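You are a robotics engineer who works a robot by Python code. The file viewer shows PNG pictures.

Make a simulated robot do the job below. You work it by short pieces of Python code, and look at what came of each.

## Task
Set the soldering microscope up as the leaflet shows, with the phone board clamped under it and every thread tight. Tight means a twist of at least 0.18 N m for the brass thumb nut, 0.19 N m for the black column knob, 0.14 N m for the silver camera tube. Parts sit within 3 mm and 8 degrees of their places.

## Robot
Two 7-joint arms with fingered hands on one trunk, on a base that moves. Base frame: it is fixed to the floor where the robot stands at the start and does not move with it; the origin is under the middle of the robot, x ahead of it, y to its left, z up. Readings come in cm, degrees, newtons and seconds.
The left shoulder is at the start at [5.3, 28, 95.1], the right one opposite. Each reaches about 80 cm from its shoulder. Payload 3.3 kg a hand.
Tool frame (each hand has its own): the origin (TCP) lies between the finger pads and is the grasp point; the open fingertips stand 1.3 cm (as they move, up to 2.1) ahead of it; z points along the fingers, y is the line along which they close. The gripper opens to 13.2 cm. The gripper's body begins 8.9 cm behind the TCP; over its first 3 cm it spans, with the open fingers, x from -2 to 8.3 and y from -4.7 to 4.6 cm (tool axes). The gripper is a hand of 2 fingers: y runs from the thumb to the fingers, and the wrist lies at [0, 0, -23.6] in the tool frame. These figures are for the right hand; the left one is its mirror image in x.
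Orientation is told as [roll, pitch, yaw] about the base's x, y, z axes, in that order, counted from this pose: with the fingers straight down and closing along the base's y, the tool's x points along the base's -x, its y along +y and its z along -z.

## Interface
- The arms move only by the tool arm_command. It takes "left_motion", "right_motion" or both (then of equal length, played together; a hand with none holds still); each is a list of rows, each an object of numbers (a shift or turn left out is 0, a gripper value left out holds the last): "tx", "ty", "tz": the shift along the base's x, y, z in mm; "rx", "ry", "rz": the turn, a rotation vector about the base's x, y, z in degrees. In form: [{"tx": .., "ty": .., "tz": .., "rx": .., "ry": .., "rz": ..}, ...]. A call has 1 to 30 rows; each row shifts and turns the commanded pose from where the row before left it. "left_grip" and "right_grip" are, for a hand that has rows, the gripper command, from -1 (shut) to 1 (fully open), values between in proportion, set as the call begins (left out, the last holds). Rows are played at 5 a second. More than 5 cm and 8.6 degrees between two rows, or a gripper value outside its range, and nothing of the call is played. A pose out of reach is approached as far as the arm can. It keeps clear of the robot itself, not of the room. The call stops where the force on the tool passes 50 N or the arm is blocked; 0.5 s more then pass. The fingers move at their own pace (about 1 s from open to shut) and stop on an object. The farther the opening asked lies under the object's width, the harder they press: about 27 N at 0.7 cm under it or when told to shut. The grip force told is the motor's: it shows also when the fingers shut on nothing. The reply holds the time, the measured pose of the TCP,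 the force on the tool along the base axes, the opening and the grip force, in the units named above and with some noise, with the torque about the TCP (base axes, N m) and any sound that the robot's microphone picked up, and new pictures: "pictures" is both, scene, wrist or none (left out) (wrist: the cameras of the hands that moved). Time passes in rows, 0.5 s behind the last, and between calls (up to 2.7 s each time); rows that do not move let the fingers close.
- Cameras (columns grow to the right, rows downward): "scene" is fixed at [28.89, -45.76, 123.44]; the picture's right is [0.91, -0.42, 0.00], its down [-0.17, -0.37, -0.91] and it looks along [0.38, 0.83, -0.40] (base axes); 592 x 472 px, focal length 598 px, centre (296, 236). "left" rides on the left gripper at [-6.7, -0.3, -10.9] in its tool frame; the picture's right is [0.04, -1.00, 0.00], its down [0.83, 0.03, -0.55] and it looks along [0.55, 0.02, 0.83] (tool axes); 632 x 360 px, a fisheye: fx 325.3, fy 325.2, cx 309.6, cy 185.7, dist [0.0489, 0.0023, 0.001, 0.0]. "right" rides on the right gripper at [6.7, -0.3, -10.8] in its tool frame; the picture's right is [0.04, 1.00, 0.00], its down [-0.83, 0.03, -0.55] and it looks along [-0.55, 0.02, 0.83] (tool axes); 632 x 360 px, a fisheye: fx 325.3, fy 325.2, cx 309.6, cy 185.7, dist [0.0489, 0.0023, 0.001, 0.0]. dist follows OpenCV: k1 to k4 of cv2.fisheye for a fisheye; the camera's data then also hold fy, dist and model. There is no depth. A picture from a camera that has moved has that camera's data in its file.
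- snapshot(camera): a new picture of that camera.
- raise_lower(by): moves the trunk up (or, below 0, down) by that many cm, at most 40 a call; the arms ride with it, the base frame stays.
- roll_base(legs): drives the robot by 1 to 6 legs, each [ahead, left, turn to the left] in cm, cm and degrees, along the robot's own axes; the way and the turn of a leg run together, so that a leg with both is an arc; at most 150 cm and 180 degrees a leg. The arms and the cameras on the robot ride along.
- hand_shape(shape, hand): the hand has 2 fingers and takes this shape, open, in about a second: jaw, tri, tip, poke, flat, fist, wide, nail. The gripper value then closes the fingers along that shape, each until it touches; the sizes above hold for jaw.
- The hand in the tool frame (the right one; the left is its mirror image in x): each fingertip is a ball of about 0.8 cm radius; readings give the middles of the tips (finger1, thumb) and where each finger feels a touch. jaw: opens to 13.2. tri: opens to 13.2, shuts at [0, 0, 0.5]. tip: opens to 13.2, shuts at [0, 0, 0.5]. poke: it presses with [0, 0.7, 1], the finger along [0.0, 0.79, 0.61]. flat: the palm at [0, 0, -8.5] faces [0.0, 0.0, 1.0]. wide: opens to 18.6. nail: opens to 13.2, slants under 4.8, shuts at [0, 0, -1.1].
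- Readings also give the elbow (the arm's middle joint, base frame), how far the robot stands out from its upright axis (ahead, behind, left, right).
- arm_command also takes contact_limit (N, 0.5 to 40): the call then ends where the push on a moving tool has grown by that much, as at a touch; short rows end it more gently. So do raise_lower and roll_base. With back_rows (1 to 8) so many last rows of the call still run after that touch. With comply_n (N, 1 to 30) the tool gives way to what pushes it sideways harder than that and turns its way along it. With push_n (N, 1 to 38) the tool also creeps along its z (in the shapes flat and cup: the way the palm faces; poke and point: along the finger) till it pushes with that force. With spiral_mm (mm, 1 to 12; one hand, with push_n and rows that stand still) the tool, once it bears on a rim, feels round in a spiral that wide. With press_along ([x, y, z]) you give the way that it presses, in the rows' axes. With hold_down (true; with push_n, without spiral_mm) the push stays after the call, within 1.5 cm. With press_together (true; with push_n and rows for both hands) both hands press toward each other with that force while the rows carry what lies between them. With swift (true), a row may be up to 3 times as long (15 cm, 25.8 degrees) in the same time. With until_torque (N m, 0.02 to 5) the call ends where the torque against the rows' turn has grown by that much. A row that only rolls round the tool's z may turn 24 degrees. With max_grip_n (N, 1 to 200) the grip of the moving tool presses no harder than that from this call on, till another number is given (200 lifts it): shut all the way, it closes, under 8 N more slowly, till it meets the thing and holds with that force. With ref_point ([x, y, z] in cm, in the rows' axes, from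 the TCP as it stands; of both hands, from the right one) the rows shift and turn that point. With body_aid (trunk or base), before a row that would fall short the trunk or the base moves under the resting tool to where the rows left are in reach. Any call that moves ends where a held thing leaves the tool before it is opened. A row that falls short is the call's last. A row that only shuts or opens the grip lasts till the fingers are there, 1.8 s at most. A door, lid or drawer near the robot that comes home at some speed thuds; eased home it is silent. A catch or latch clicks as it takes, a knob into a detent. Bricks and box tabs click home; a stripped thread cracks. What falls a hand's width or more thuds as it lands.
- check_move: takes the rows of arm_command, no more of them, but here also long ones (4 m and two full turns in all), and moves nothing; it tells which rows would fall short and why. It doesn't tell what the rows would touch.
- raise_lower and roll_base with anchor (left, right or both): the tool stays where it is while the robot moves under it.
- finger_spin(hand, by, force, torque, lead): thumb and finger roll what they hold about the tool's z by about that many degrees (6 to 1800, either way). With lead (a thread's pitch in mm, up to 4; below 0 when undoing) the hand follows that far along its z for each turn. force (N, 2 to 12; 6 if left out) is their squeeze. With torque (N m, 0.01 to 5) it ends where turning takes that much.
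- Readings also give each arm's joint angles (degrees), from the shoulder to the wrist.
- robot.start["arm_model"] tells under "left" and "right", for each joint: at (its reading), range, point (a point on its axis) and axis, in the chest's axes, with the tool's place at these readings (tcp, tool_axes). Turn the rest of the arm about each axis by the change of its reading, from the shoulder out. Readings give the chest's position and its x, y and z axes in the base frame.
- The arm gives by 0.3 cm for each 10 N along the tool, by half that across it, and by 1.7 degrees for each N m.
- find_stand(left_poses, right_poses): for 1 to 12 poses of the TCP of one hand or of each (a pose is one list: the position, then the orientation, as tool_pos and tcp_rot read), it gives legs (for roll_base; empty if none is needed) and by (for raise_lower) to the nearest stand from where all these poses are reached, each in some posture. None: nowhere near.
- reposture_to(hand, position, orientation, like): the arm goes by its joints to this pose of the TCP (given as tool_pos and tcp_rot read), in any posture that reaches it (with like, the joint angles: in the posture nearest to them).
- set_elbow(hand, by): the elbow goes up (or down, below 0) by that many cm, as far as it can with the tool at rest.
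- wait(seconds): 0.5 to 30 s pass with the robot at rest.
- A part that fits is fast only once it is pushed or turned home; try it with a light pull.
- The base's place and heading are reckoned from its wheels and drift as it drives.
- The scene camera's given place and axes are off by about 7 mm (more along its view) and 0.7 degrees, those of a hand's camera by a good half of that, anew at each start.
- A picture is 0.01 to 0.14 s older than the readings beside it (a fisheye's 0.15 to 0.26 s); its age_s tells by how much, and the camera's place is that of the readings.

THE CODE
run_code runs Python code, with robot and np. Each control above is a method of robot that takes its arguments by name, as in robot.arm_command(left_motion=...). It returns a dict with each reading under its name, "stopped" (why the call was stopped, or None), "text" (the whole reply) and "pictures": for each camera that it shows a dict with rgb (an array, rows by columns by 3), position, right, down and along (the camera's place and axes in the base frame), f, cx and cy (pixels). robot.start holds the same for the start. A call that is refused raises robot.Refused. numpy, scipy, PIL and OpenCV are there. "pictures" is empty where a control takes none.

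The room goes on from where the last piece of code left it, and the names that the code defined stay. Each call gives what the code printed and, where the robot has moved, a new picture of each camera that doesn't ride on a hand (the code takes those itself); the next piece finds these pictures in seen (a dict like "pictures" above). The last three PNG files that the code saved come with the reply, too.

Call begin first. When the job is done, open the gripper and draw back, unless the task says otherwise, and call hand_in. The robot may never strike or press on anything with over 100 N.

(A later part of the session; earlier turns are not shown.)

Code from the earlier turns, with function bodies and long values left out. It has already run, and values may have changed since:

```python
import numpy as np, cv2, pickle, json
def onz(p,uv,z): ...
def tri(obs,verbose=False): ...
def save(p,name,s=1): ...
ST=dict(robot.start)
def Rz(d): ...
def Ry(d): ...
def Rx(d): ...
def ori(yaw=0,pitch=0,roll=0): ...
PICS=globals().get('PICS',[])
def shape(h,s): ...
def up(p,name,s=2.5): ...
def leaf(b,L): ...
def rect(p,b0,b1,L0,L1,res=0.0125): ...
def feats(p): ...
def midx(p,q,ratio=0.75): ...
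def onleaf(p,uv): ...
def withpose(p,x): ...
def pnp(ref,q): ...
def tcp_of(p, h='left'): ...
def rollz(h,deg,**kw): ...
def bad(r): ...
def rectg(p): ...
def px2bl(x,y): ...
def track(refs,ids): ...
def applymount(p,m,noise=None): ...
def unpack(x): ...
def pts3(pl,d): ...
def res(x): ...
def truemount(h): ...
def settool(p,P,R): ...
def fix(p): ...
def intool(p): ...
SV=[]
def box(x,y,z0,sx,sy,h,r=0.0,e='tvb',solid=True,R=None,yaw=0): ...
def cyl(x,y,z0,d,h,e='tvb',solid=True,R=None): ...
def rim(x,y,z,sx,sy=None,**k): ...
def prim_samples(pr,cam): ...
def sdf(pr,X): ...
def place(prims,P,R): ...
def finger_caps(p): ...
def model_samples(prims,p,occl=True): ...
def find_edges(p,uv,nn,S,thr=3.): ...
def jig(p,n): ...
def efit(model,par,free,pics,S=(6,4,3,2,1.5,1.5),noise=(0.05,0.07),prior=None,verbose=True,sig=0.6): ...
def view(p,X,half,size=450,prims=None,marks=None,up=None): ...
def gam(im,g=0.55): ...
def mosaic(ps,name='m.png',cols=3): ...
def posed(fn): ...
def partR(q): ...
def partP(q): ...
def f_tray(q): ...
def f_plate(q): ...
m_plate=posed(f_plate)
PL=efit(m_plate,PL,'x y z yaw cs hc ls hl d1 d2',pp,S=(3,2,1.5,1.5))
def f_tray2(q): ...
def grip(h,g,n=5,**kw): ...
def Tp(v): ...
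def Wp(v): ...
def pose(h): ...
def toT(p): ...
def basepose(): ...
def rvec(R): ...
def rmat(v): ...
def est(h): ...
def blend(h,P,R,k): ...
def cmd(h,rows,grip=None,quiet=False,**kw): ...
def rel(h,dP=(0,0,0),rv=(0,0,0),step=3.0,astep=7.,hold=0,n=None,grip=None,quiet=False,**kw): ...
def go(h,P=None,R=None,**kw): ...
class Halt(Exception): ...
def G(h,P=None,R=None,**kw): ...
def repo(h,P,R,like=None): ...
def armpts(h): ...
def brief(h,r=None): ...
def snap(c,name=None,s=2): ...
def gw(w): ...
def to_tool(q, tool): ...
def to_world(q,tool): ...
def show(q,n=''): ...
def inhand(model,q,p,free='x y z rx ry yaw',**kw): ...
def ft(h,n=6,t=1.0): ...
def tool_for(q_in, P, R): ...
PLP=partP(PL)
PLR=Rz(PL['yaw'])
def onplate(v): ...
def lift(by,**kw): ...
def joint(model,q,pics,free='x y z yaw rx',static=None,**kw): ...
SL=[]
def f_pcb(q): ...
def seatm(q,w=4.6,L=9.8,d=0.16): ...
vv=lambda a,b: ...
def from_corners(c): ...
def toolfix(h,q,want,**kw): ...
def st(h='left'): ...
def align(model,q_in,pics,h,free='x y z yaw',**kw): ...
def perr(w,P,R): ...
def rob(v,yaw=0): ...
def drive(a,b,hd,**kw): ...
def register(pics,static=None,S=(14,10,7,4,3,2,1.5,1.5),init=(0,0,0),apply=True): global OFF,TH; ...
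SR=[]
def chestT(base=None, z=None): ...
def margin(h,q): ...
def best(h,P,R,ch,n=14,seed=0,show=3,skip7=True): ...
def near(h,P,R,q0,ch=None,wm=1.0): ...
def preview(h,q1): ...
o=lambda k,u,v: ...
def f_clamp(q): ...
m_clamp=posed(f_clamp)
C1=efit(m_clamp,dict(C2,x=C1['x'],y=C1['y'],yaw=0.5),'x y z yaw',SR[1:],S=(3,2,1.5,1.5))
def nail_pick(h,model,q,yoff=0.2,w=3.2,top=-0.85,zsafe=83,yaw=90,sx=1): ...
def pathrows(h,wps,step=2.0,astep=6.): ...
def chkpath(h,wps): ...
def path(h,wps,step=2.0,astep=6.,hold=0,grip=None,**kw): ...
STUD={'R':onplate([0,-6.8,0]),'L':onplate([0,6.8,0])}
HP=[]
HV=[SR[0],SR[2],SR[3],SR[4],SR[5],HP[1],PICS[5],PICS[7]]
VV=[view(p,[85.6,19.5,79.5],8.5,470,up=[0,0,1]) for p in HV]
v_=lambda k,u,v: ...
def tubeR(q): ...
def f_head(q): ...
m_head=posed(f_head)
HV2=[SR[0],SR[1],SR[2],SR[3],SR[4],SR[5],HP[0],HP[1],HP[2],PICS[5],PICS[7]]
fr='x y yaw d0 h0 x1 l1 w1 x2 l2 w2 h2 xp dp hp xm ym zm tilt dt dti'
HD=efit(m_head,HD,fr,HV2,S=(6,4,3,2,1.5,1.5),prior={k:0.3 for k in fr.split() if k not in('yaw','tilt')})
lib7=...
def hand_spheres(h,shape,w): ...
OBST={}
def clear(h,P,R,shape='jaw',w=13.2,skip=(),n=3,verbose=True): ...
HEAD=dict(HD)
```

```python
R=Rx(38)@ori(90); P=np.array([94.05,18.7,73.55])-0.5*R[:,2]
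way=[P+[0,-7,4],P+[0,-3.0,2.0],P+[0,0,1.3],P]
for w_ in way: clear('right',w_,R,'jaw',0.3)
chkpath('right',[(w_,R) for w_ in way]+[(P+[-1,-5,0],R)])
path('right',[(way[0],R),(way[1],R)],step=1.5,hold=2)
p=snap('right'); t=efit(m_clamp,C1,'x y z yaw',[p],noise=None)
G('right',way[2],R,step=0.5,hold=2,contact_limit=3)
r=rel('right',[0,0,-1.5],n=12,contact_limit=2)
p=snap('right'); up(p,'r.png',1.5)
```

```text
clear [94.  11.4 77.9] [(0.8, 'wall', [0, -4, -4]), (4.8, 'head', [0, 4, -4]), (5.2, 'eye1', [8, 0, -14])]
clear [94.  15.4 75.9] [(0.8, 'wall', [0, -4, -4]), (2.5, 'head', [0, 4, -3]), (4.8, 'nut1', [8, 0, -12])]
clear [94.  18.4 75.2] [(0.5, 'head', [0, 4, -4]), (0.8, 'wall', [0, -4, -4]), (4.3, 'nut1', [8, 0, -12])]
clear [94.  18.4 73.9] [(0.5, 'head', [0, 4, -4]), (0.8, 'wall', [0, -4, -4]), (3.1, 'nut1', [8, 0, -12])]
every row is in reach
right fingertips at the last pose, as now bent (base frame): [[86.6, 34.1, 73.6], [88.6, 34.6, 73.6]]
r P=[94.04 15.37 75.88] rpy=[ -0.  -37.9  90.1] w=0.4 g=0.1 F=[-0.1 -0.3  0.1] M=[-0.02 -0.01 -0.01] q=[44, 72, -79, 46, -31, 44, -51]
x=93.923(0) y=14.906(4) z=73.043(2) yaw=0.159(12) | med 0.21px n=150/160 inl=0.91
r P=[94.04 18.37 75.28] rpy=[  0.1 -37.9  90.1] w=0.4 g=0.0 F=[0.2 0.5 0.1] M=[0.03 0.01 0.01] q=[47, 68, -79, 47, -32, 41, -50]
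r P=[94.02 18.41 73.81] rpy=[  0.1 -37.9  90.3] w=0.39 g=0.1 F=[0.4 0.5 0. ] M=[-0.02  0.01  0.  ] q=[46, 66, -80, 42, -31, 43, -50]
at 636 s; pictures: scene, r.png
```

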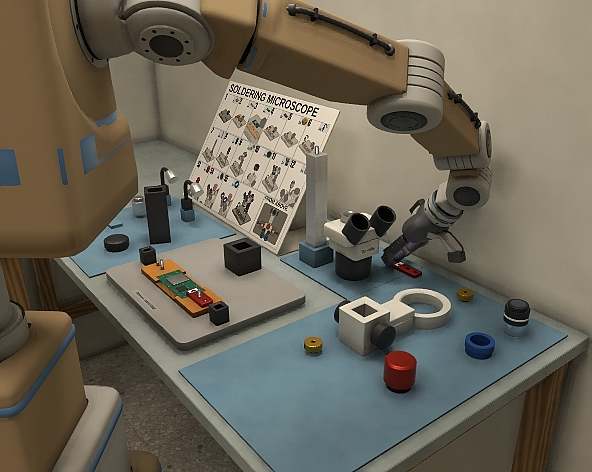

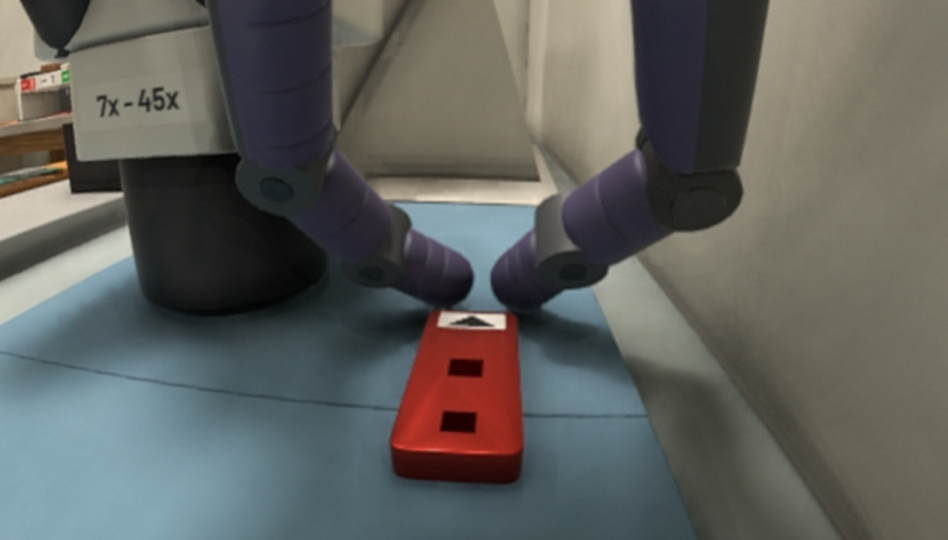

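```python
print(armpts('right'))
r=rel('right',[-0.1,-2.5,0],n=10,contact_limit=4)
p=snap('right'); t=efit(m_clamp,dict(C1,y=C1['y']-1.9),'x y yaw',[p],noise=None,S=(14,10,7,4,3,2,1.5))
if not r['stopped']:
    r=rel('right',[-0.9,-3.3,0],rv=[0,0,-10],n=14,contact_limit=4,hold=1)
p=snap('right'); up(p,'r.png',1.5)
```

```text
[[ 48.3    8.03 119.75]
 [ 74.52  -0.01 109.55]
 [ 91.01   3.41  98.75]
 [ 94.07   3.72  92.38]]
r P=[93.89 15.82 73.78] rpy=[  0.1 -37.9  90.1] w=0.4 g=0.1 F=[-1.1 -0.  -0.3] M=[ 0.02  0.01 -0.01] q=[43, 68, -80, 41, -29, 46, -51]
x=93.678(0) y=12.828(1) yaw=-0.721(10) | med 0.21px n=149/160 inl=0.88
r P=[92.95 12.48 73.91] rpy=[ -0.2 -38.3  80.1] w=0.4 g=0.1 F=[-0.5  0.8 -0.7] M=[ 0.02 -0.04 -0.02] q=[20, 77, -63, 59, -14, 35, -35]
at 642 s; pictures: scene, r.png
```

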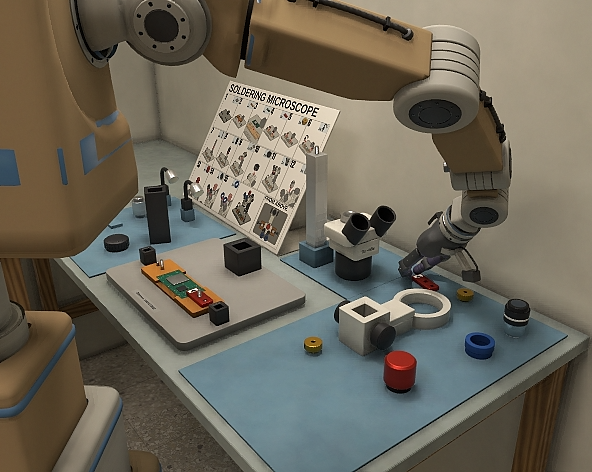

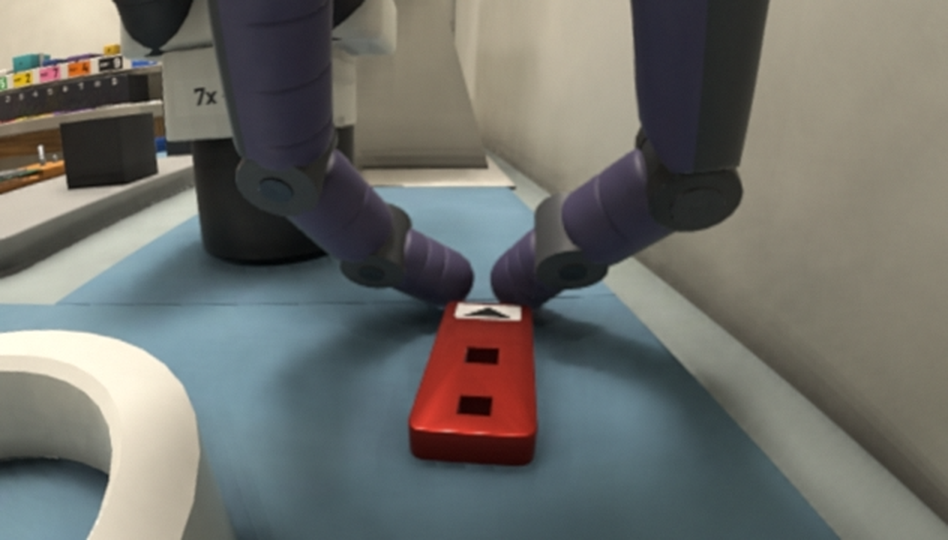

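```python
rel('right',[0,0.3,2.5],step=0.7,quiet=True)
G('right',[91.5,7,82],Rx(10)@ori(75),step=1.5,hold=2,grip=gw(3.5))
p=snap('right'); C1=efit(m_clamp,dict(C1,x=92.55,y=9.5,yaw=-12),'x y yaw',[p],noise=None,S=(14,10,7,4,3,2,1.5))
save(view(p,partP(C1),6,(700,500),m_clamp(C1)),'r.png')
gp=partP(C1)+Rz(C1['yaw'])@[0,0.2,0]
for z in(72.1,78,84): clear('right',[gp[0],gp[1],z],ori(90+C1['yaw']),'nail',3.2)
clear('right',[87,2,84],ori(70),'jaw',13.2)
```

```text
r P=[91.49  6.99 82.05] rpy=[ 2.8 -9.6 74.7] w=3.42 g=0.0 F=[-0.3 -0.4  0.3] M=[-0.05  0.02 -0.02] q=[44, 84, -54, 70, -71, 8, -40]
x=92.671(0) y=9.359(1) yaw=-12.007(17) | med 0.10px n=160/160 inl=0.97
clear [92.7  9.6 72.1] [(0.6, 'wall', [0, -6, -5]), (2.0, 'head', [0, 2, -11]), (2.8, 'carrier', [0, 5, -3])]
clear [92.7  9.6 78. ] [(0.6, 'wall', [0, -6, -5]), (2.3, 'head', [0, 5, -6]), (6.0, 'carrier', [0, 4, -2])]
clear [92.7  9.6 84. ] [(0.6, 'wall', [0, -6, -5]), (3.0, 'head', [0, 5, -2]), (11.2, 'carrier', [0, 2, -1])]
clear [87  2 84] [(5.1, 'wall', [0, -8, -2]), (7.0, 'carrier', [0, 7, 0]), (8.5, 'eye1', [0, -7, 0])]
at 645 s; pictures: scene, r.png
```

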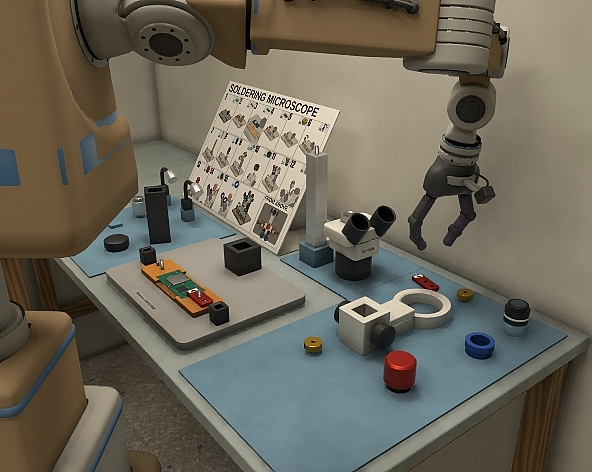

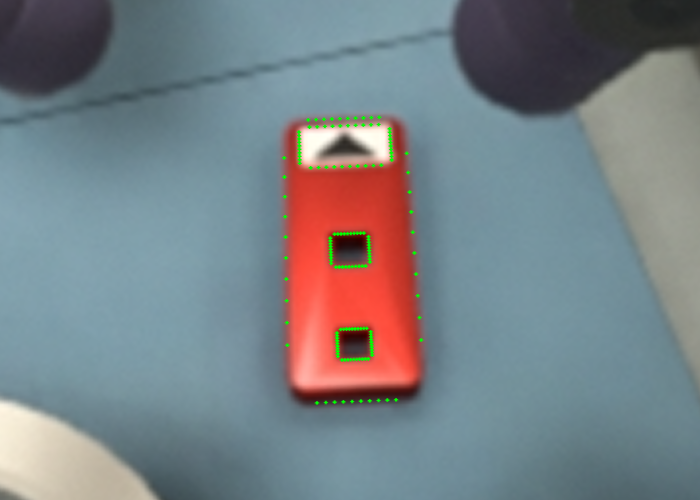

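```python
G('right',[87,2,84],ori(70),quiet=True); shape('right','nail'); grip('right',gw(2.9),n=7,max_grip_n=5,quiet=True)
CI=nail_pick('right',m_clamp,C1,w=2.9,zsafe=80)
r=grip('right',-1,n=8,max_grip_n=4,push_n=3); st('right')
for i in range(5):
    r=rel('right',[0,0,0.12],n=1,hold=1,quiet=True)
    if ST['right_gripper_width']<0.8: break
st('right')
r=rel('right',[0,0,2],step=0.4,hold=1)
p=snap('right'); CI=inhand(m_clamp,CI,p,free='x y z yaw',S=(10,7,4,3,2,1.5))
```

```text
r P=[87.    1.97 83.94] rpy=[-0.4  0.3 70. ] w=12.52 g=0.1 F=[-0.5  0.  -0.1] M=[ 0.01 -0.    0.  ] q=[39, 94, -56, 90, -72, 3, -22]
[[0.0, 7.31, 0.56], [0.01, -7.44, 0.53]]
x=0.207(1) y=0.163(0) z=2.383(3) yaw=-0.083(14) | med 0.19px n=160/160 inl=0.96
  world [92.58  9.35 73.08] rx,ry,yaw [  0.05   0.03 -12.13]
r P=[92.56  9.56 72.11] rpy=[ 0.1  0.  78.2] w=2.99 g=0.0 F=[-0.6 -0.2  0.5] M=[ 0.03 -0.02  0.01] q=[54, 63, -72, 46, -67, -1, -47] STOP:stopped in row 9 (right hand): the force on the tool changed by as much as was asked; the commanded pose now lies on the row's line, as far along as the tool got | right_touch: [[-0.04, 1.83, -0.26], -] / stopped in row 9 (right hand): the force on the tool changed by as much as was asked; the commanded pose now lies on the row's line, as far along as the tool got
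x=0.184(1) y=-0.006(0) z=-0.899(2) yaw=0.027(11) | med 0.21px n=152/160 inl=0.92
  world [92.55  9.38 73.  ] rx,ry,yaw [  0.06   0.05 -11.97]
[[-0.04, 2.19, -1.13], [0.03, -2.2, -1.13]]
r P=[92.64  9.62 72.11] rpy=[ 0.1  0.  78.2] w=1.85 g=4.1 F=[-0.6  0.2  2.4] M=[ 0.02  0.03 -0.01] q=[54, 63, -72, 46, -67, -1, -47] | right_touch: [[0.02, 1.23, -0.86], [-0.02, -1.31, -1.03]]
  z 72.11 w 1.85 g 4.5 F [-0.2 -0.4  2.7] [[-0.08, 1.57, -1.09], [0.05, -1.93, -1.21]] ['right_touch: [[0.08, 1.15, -0.81], [-0.03, -1.35, -1.04]]']
  z 72.57 w 1.72 g 4.2 F [-0.1 -0.  -0.5] [[-0.04, 1.52, -1.12], [0.05, -1.93, -1.21]] ['right_touch: [[-0.01, 0.92, -1.03], [0.02, -1.27, -0.97]]']
r P=[92.51  9.61 74.48] rpy=[ 0.   0.1 78.1] w=1.72 g=4.1 F=[0.4 0.1 0.5] M=[ 0.02  0.01 -0.03] q=[56, 66, -71, 52, -71, -3, -45] | right_touch: [[-0.05, 0.95, -0.92], [0.01, -1.26, -0.99]]
x=0.334(1) y=-0.087(0) z=-1.010(2) yaw=0.561(12) | med 0.26px n=152/152 inl=0.85
  world [92.5   9.31 75.51] rx,ry,yaw [  0.02   0.01 -11.48]
at 669 s; pictures: scene
```

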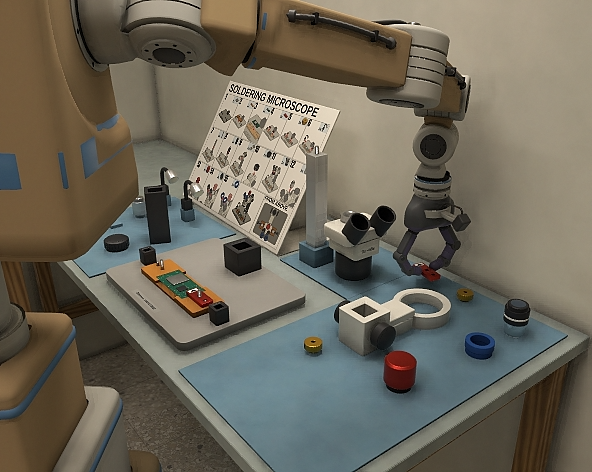

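```python
G('right',[87,7,76.5],ori(80),step=0.8,astep=3,quiet=True)
lift(7)
wps=[([76,9,82],ori(100)),([69,19,81.5],ori(120)),([60,28,80],ori(150)),([57.1,37,79],ori(200)),([57.1,39,79],ori(270))]
for P,R in wps: clear('right',P,R,'nail',1.8,skip=('plate',),n=2)
chkpath('right',wps+[([57.1,39,74.6],ori(270))])
p=snap('right'); CI=inhand(m_clamp,CI,p,free='x y z yaw')
```

```text
l P=[ 25.97  63.56 104.99] rpy=[  -0.1   -0.1 -129.8] w=6.6 g=0.0 F=[ 0.4 -0.1  0.4] M=[0.   0.01 0.  ] q=[115, 39, -98, 128, -84, 20, 89] | right_touch: [[0.05, 0.92, -1.07], [0.02, -1.31, -0.91]]
r P=[87.06  6.99 83.41] rpy=[ 0.1 -0.1 79.9] w=1.71 g=4.1 F=[0.3 0.1 0.2] M=[-0.01  0.03  0.02] q=[32, 80, -51, 81, -70, -6, -33]
chest [ 25.19  24.39 126.64] [-54.7, 21.4]
clear [76  9 82] [(3.8, 'head', [0, -5, -3]), (5.2, 'carrier', [0, 2, -1])]
clear [69.  19.  81.5] [(7.0, 'head', [0, -6, -5]), (8.4, 'column', [0, -6, -5])]
clear [60 28 80] [(12.5, 'column', [8, 0, -14]), (15.1, 'head', [8, 0, -12])]
clear [57.1 37.  79. ] [(12.5, 'spacer', [0, -6, -5]), (14.8, 'knob', [0, -5, -3])]
clear [57.1 39.  79. ] [(9.8, 'spacer', [8, 0, -12]), (16.4, 'knob', [0, -2, -1])]
every row is in reach
right fingertips at the last pose, as now bent (base frame): [[48.2, 51.2, 75.8], [44.9, 50.4, 75.9]]
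x=0.410(1) y=-0.099(0) z=-1.103(2) yaw=0.905(14) | med 0.46px n=148/152 inl=0.75
  world [87.1   6.56 84.51] rx,ry,yaw [ 0.18  0.05 -9.38]
at 672 s; pictures: scene
```

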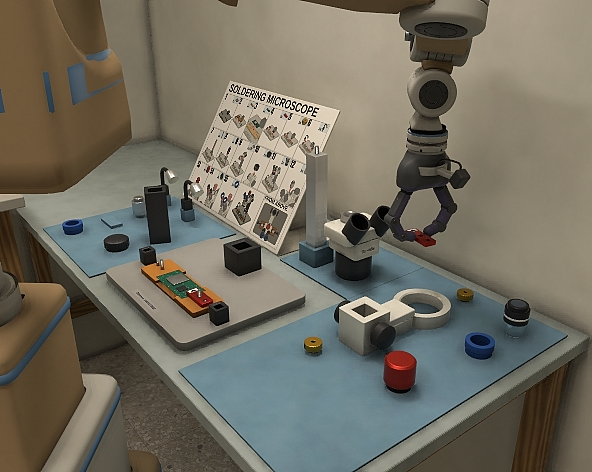

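```python
CI=inhand(m_clamp,CI,p,free='x y z yaw rx ry')
path('right',wps,step=1.2,astep=5,hold=1)
p=snap('right')
if ST['right_gripper_width']<1.55: CI=dict(CI,z=-0.35,x=0.15,rx=0,ry=0)
CI=inhand(m_clamp,CI,p,free='x y z yaw rx ry',S=(8,6,4,3,2,1.5))
save(gam(view(intool(p),partP(CI),5,(800,700),m_clamp(CI)),.7),'r.png')
```

```text
x=0.292(2) y=-0.099(0) z=-0.875(4) yaw=0.711(13) rx=2.477(41) ry=4.213(123) | med 0.35px n=149/151 inl=0.72
  world [87.12  6.67 84.28] rx,ry,yaw [ 3.37  3.75 -9.59]
r P=[81.62  7.9  82.76] rpy=[ 0.   0.  89.6] w=0.31 g=0.1 F=[-1.  -0.3 -0.1] M=[-0.01 -0.03 -0.02] q=[26, 84, -52, 98, -64, -9, -29] STOP:stopped in row 7 (right hand): the held thing left the tool; the commanded pose is now the measured one | stopped in row 7 (right hand): the held thing left the tool; the commanded pose is now the measured one
Traceback (most recent call last):
  File "code108", line 3, in <module>
    path('right',wps,step=1.2,astep=5,hold=1)
    ~~~~^^^^^^^^^^^^^^^^^^^^^^^^^^^^^^^^^^^^^
  File "code94", line 16, in path
    if bad(r): brief(h,r); raise Halt('path stopped')
                           ^^^^^^^^^^^^^^^^^^^^^^^^^^
Halt: path stopped
at 674 s; pictures: scene
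```

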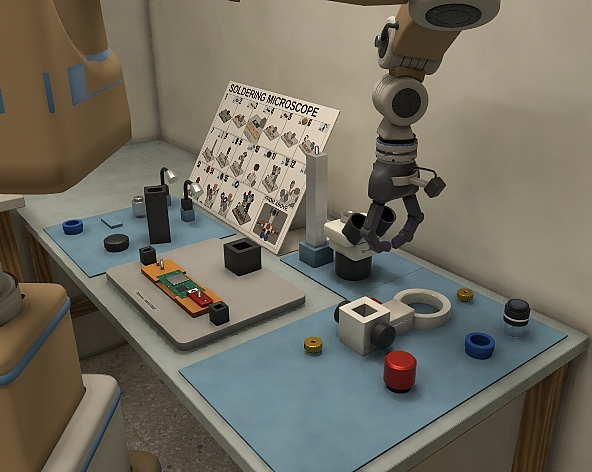

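```python
shape('right','jaw') if clear('right',pose('right')[0],pose('right')[1],'jaw',13.2)>1.5 else None
G('right',[77,8,86],ori(60),hold=3,step=2); pa=snap('right')
G('right',[74,12,85],ori(0),hold=3,step=2); pb=snap('right')
mosaic([gam(view(pa,[78,9,73],10,(900,700),up=[0,0,1]),.8),gam(view(pb,[78,9,73],10,(900,700),up=[0,0,1]),.8)],cols=2)
```

```text
clear [81.6  7.9 82.8] [(4.1, 'carrier', [0, 7, 0]), (5.3, 'head', [0, -8, -2]), (9.7, 'nut1', [0, -7, 0])]
r P=[81.61  7.9  82.79] rpy=[ 0.   0.  89.6] w=12.25 g=0.1 F=[-0.4  0.5 -0.3] M=[-0.02  0.    0.02] q=[26, 84, -52, 98, -64, -9, -29]
[[0.04, 7.18, 0.61], [0.07, -7.11, 0.61]]
r P=[77.05  8.03 86.09] rpy=[-0.5  0.  59.9] w=13.16 g=0.0 F=[-0.1 -0.   0.4] M=[-0.   -0.01  0.02] q=[24, 91, -52, 116, -64, -11, 13]
r P=[74.08 11.99 85.06] rpy=[ 0.   0.3 -0.4] w=13.16 g=0.1 F=[-0.2 -0.1  0.2] M=[-0.01  0.   -0.04] q=[26, 82, -49, 120, -73, -17, 82]
at 679 s; pictures: scene, m.png
```

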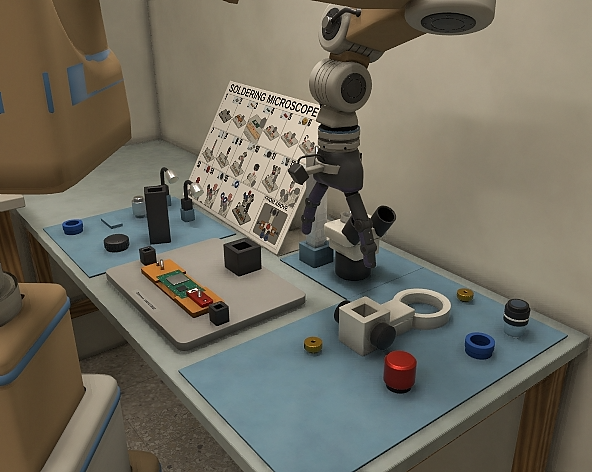

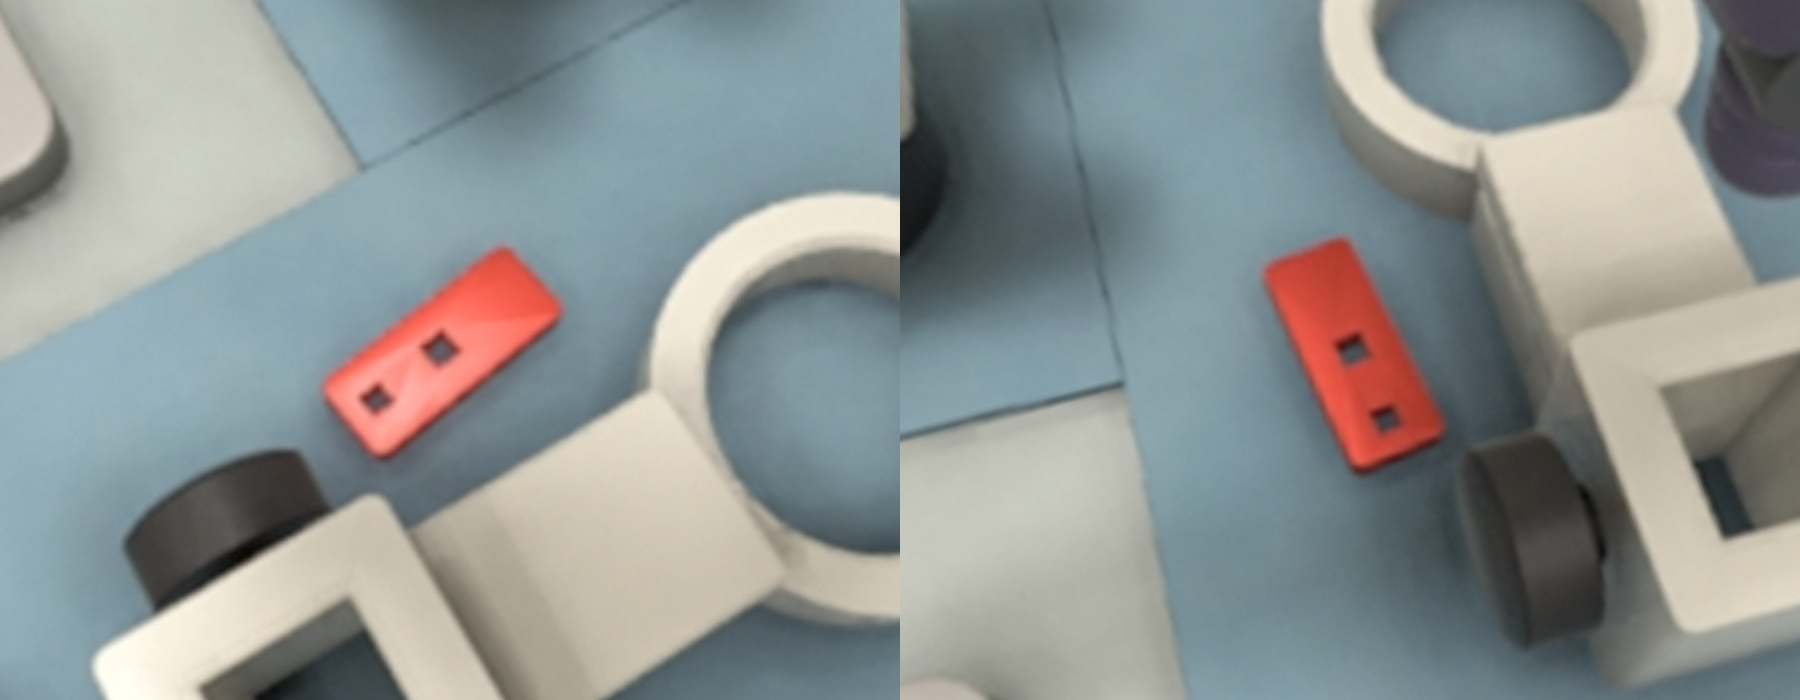

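```python
def f_clampU(q): return [box(0,0.1,-0.6,2.2,5.4,0.6,0.25,e='f'),rim(0,0,0,.66,.66),rim(0,-1.8,0,.56,.56)]
m_clampU=posed(f_clampU)
va=view(pa,[78,9,73],10,(900,700),up=[0,0,1]); h1=onz(va,(440,349),73.0); h2_=onz(va,(377,399),73.0); d=h1-h2_
CU=efit(m_clampU,dict(x=h1[0],y=h1[1],z=73.0,yaw=np.degrees(np.arctan2(d[1],d[0]))-90,rx=0,ry=0),'x y z yaw',[pa,pb])
m_slab=lambda q:place([box(q['xc'],0,-q['t'],q['sa'],q['sb'],q['t'],1.5,e='t')],PLP,PLR)
SLAB=efit(m_slab,dict(xc=4.3,sa=24,sb=30,t=1.5),'xc sa sb',[PICS[53],PICS[54],SV[1],SV[2],SV[3],SR[4],SR[5],SL[0],pb],S=(10,7,4,3,2,1.5))
print('plate a',PLP[0]+SLAB['xc']-SLAB['sa']/2,PLP[0]+SLAB['xc']+SLAB['sa']/2,'b',PLP[1]-SLAB['sb']/2)
def f_carr(q):
    return [box(0,0,0,q['s'],q['s'],q['h'],0.2,e='tvb'),rim(0,0,q['h'],q['si'],q['si']),box(-(q['s']/2+q['la']/2),0,0,q['la'],q['wa'],q['ha'],0.1,e='f'),cyl(-12.5,0,0,q['dr'],q['hr'],e='fb'),rim(-12.5,0,q['hr'],q['dri'])]+[cyl(0,s*q['ky'],q['kz'],q['kd'],q['kh'],R=Rx(-90*s),e='tv') for s in(1,-1)]
m_carr=posed(f_carr)
CA=dict(x=72.15,y=3.28,z=72.4,yaw=180,s=5.0,h=5.3,si=2.7,la=6.2,wa=4.2,ha=3.2,dr=8.4,hr=1.6,dri=6.6,ky=2.9,kz=2.7,kd=3.8,kh=1.4,rx=0,ry=0)
CP=[SR[0],SR[3],SR[5],SV[3],SV[4],SV[6],pa,pb,HP[0]]
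fr='x y yaw s h si wa ha dr hr dri ky kz kd kh'
CA=efit(m_carr,CA,fr,CP,S=(8,6,4,3,2,1.5,1.5),prior={k:0.3 for k in fr.split() if k!='yaw'})
mosaic([gam(view(p,[78,3.3,74.5],11,470,m_carr(CA),up=[0,0,1]),.8) for p in CA['_pics'][:8]],cols=4)
```

```text
x=77.883(4) y=9.029(4) z=73.059(7) yaw=-81.045(28) | med 0.12px n=200/200 inl=1.00
xc=3.994(2) sa=23.440(4) sb=29.845(4) | med 0.19px n=151/184 inl=0.88
plate a 49.38129140191079 72.82129756829949 b 17.41248933642394
x=72.201(2) y=3.266(2) yaw=180.170(3) s=5.394(1) h=5.439(1) si=2.807(1) wa=4.396(1) ha=3.202(2) dr=9.108(2) hr=2.004(2) dri=6.607(1) ky=3.060(21) kz=3.025(2) kd=3.685(1) kh=1.560(21) | med 0.26px n=1934/2046 inl=0.80
at 679 s; pictures: m.png
```

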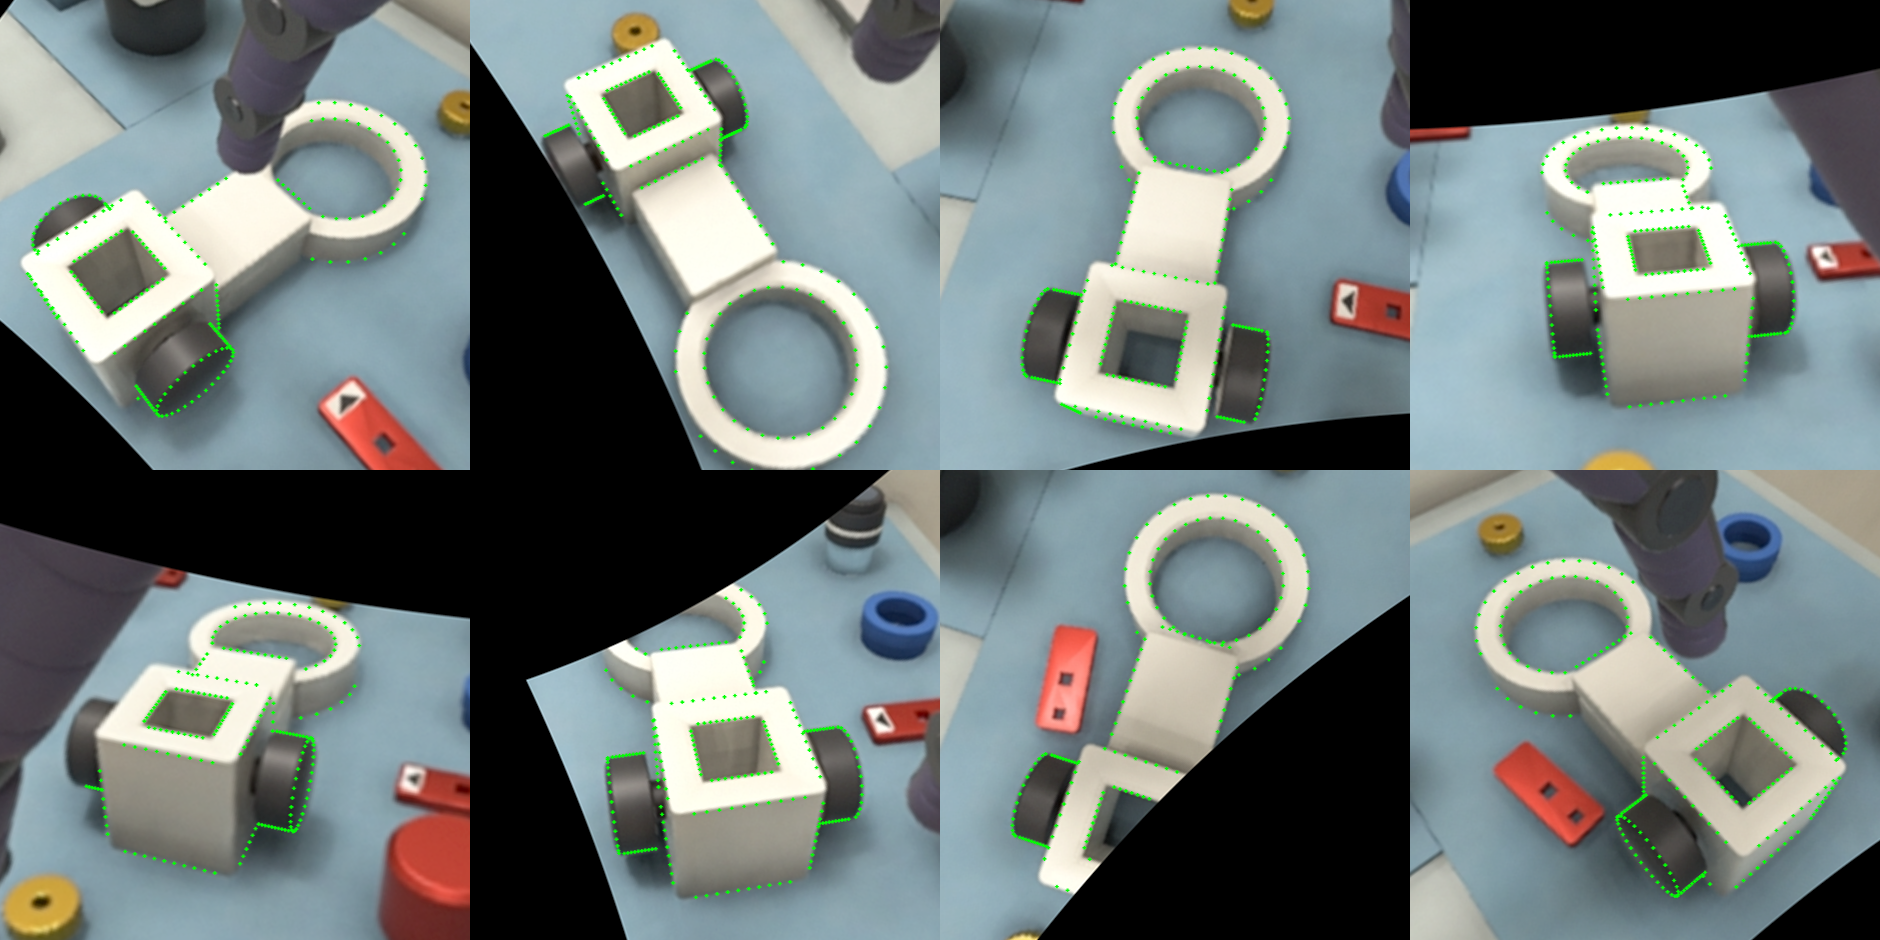

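```python
CARR=dict(CA); CARR.pop('_pics'); OBST['carrier']=m_carr(CARR)
OBST['slab']=place([box(4.0,0,-1.45,23.5,30,1.45,1.5)],PLP,PLR)
for lean in(0,-8,-15):
    R=Rz(9)@Rx(lean)@ori(90); P=np.array([78.25,6.95,73.45])-0.5*R[:,2]; print(lean); clear('right',P,R,'jaw',0.3); clear('right',P+[-0.6,3.8,0],R,'jaw',0.3)
for P in([77.3,12.4,72.1],[77.3,13,72.1],[76.8,13,72.1]): clear('right',P,ori(9),'nail',3.0)
```

```text
0
clear [78.2  7.  74. ] [(-0.8, 'carrier', [0, 4, -4]), (4.8, 'head', [0, -2, -11]), (7.7, 'nut2', [0, 4, -4])]
clear [77.6 10.8 74. ] [(1.2, 'carrier', [0, 4, -3]), (1.4, 'head', [0, -2, -11]), (6.9, 'slab', [0, 3, -1])]
-8
clear [78.2  7.  73.9] [(-0.2, 'carrier', [0, 4, -3]), (3.3, 'head', [0, -2, -11]), (7.6, 'nut2', [0, 4, -4])]
clear [77.6 10.8 73.9] [(0.2, 'head', [0, -2, -11]), (1.7, 'carrier', [0, 4, -3]), (6.6, 'slab', [0, 3, -2])]
-15
clear [78.2  7.1 73.9] [(-0.3, 'carrier', [0, 4, -3]), (2.1, 'head', [0, -2, -11]), (7.5, 'nut2', [0, 4, -4])]
clear [77.6 10.9 73.9] [(-0.7, 'head', [0, -2, -11]), (2.0, 'carrier', [0, 3, -2]), (6.2, 'slab', [0, 4, -3])]
clear [77.3 12.4 72.1] [(0.4, 'carrier', [0, -6, -4]), (1.5, 'head', [0, 2, -13]), (3.0, 'slab', [0, 5, -3])]
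clear [77.3 13.  72.1] [(1.0, 'carrier', [0, -6, -4]), (1.3, 'head', [0, 0, -16]), (2.8, 'slab', [0, 5, -3])]
clear [76.8 13.  72.1] [(1.0, 'carrier', [0, -6, -4]), (1.6, 'head', [0, 0, -16]), (2.3, 'slab', [0, 5, -3])]
at 679 s; pictures: none, as the robot has not moved
```

```python
import glob
import inspect
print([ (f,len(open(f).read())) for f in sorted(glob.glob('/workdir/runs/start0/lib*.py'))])
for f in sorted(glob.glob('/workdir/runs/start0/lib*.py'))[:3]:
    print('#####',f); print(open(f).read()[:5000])
```

```text
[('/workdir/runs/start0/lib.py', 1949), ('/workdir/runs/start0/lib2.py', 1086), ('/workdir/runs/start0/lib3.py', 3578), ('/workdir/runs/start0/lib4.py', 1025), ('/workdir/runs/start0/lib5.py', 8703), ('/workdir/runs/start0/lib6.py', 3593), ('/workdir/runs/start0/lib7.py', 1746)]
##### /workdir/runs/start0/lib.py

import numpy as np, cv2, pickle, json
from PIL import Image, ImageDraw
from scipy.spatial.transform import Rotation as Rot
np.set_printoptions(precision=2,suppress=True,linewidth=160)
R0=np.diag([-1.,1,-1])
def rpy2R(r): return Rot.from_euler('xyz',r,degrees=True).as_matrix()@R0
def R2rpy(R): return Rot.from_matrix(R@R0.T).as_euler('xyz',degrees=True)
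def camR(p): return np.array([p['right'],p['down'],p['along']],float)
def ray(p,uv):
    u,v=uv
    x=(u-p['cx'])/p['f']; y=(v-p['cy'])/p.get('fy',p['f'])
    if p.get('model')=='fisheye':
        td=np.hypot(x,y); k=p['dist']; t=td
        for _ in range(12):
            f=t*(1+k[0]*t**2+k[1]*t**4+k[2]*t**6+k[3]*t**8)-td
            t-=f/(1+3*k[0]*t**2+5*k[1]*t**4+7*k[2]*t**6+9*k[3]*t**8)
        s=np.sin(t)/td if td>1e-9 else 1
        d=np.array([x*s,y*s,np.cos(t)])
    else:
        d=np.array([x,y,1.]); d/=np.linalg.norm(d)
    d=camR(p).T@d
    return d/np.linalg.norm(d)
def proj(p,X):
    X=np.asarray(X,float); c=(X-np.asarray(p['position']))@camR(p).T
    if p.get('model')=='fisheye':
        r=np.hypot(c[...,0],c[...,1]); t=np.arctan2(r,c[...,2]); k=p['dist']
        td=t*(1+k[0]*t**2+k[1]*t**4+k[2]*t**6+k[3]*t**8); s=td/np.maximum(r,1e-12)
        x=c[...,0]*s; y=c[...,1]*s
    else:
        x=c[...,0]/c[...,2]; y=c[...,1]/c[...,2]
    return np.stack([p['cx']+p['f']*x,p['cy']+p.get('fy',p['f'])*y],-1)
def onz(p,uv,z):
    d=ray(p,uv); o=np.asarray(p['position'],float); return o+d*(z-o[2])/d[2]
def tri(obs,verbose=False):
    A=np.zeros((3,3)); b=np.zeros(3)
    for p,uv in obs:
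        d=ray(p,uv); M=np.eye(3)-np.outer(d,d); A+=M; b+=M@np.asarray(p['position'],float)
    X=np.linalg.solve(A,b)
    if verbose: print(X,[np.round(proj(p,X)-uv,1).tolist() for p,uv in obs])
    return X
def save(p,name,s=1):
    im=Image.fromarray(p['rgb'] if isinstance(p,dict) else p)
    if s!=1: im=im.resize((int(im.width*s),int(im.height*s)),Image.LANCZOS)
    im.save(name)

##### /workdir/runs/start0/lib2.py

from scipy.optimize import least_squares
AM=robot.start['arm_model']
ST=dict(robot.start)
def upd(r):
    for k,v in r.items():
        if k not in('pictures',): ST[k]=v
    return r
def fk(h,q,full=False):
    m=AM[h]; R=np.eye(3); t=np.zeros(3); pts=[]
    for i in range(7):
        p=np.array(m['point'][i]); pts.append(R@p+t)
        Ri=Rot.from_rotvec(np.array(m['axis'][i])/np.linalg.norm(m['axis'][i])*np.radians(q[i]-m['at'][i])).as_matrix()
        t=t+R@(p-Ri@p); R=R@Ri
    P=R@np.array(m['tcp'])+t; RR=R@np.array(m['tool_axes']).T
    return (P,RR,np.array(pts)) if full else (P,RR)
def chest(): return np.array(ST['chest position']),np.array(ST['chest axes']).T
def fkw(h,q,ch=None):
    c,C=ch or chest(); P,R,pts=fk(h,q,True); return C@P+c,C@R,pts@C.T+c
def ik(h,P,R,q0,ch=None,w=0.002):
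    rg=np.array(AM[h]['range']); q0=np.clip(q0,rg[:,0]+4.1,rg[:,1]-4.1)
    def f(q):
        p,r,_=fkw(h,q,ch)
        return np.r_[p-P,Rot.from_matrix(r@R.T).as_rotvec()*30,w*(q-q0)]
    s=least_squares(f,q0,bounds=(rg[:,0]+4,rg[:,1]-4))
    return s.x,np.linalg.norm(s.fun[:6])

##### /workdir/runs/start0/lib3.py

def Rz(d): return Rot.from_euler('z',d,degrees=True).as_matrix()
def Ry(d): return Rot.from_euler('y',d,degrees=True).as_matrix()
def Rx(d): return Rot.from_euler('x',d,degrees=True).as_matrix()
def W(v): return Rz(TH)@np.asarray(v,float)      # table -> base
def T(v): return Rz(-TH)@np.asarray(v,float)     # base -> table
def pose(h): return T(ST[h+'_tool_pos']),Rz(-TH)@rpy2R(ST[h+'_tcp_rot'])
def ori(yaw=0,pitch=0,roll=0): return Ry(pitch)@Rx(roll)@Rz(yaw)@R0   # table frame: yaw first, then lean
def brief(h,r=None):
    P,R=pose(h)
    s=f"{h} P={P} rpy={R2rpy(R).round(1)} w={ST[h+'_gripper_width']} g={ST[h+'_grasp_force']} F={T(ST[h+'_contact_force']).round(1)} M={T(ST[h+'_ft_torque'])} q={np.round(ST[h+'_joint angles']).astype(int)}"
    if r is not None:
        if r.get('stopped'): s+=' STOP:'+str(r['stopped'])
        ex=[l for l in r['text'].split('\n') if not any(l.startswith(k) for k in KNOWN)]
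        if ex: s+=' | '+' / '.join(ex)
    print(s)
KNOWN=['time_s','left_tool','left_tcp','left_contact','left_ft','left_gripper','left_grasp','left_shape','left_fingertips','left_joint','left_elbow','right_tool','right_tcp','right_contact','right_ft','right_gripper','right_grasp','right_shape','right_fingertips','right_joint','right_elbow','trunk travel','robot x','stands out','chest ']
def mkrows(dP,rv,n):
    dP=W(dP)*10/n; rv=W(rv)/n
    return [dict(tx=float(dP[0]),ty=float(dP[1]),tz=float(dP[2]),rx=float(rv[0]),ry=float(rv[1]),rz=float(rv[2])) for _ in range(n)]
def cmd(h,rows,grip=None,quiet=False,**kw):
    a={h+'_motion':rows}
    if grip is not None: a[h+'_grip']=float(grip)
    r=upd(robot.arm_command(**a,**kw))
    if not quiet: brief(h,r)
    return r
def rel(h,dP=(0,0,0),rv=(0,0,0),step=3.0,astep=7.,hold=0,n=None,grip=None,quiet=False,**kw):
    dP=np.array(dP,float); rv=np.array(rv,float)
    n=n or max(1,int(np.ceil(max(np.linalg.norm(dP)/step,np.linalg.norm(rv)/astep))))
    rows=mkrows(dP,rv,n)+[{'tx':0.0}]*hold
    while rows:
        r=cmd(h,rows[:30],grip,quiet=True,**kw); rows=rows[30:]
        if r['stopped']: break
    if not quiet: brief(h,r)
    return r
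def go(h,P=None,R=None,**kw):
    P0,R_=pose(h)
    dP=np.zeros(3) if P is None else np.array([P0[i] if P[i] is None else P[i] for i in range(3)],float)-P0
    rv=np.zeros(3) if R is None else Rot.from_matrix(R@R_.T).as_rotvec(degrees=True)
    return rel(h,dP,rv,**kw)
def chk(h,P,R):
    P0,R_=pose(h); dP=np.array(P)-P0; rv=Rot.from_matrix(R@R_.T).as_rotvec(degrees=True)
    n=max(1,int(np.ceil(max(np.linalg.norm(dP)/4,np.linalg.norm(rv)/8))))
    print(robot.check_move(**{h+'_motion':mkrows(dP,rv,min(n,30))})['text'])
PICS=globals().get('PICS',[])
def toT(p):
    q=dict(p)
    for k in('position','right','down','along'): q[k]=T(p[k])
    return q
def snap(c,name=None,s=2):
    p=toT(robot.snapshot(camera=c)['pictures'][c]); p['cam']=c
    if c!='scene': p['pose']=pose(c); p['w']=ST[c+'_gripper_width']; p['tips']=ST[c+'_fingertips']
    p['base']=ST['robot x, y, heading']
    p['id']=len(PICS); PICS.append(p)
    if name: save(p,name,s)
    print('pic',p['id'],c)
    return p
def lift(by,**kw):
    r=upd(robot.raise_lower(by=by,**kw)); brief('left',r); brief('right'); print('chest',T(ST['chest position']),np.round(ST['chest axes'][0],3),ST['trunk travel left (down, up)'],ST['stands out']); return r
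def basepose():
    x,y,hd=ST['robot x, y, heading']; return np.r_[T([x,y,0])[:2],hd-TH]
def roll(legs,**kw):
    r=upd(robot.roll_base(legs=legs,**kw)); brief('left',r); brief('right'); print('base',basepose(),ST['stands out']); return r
at 679 s; pictures: none, as the robot has not moved
```

```python
p=snap('right'); s=snap('scene')
v=view(p,[77.9,9,73],7,700,prims=m_clampU(CU))
save(gam(v,0.7),'a.png'); save(p,'b.png',2); save(s,'c.png',2)
brief('right'); print(f_clamp({}).__len__(), [(np.round(p_['c'],2).tolist(),p_['hx'],p_['hy'],p_['r'],p_['h'],p_['solid']) for p_ in f_clamp({})])
print([(np.round(p_['c'],2).tolist(),p_['hx'],p_['hy'],p_['r'],p_['h'],p_['solid']) for p_ in f_clampU({})])
print(STUD)
```

```text
r P=[74.08 11.99 85.06] rpy=[ 0.   0.3 -0.4] w=13.16 g=0.1 F=[0.1 0.1 0.2] M=[-0.01  0.   -0.04] q=[26, 82, -49, 120, -73, -17, 82]
Traceback (most recent call last):
  File "code115", line 4, in <module>
    brief('right'); print(f_clamp({}).__len__(), [(np.round(p_['c'],2).tolist(),p_['hx'],p_['hy'],p_['r'],p_['h'],p_['solid']) for p_ in f_clamp({})])
                          ~~~~~~~^^^^
  File "code90", line 2, in f_clamp
    def f_clamp(q): return [box(0,0.1,-0.5,2.2,5.4,0.5,0.25,e='fb'),rim(0,0,0,.66,.66),rim(0,-1.8,0,.56,.56),rim(0,q['ly'],0,q['lw'],q['ll'])]
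                                                                                                                   ~^^^^^^
KeyError: 'ly'
at 679 s; pictures: a.png, b.png, c.png
```

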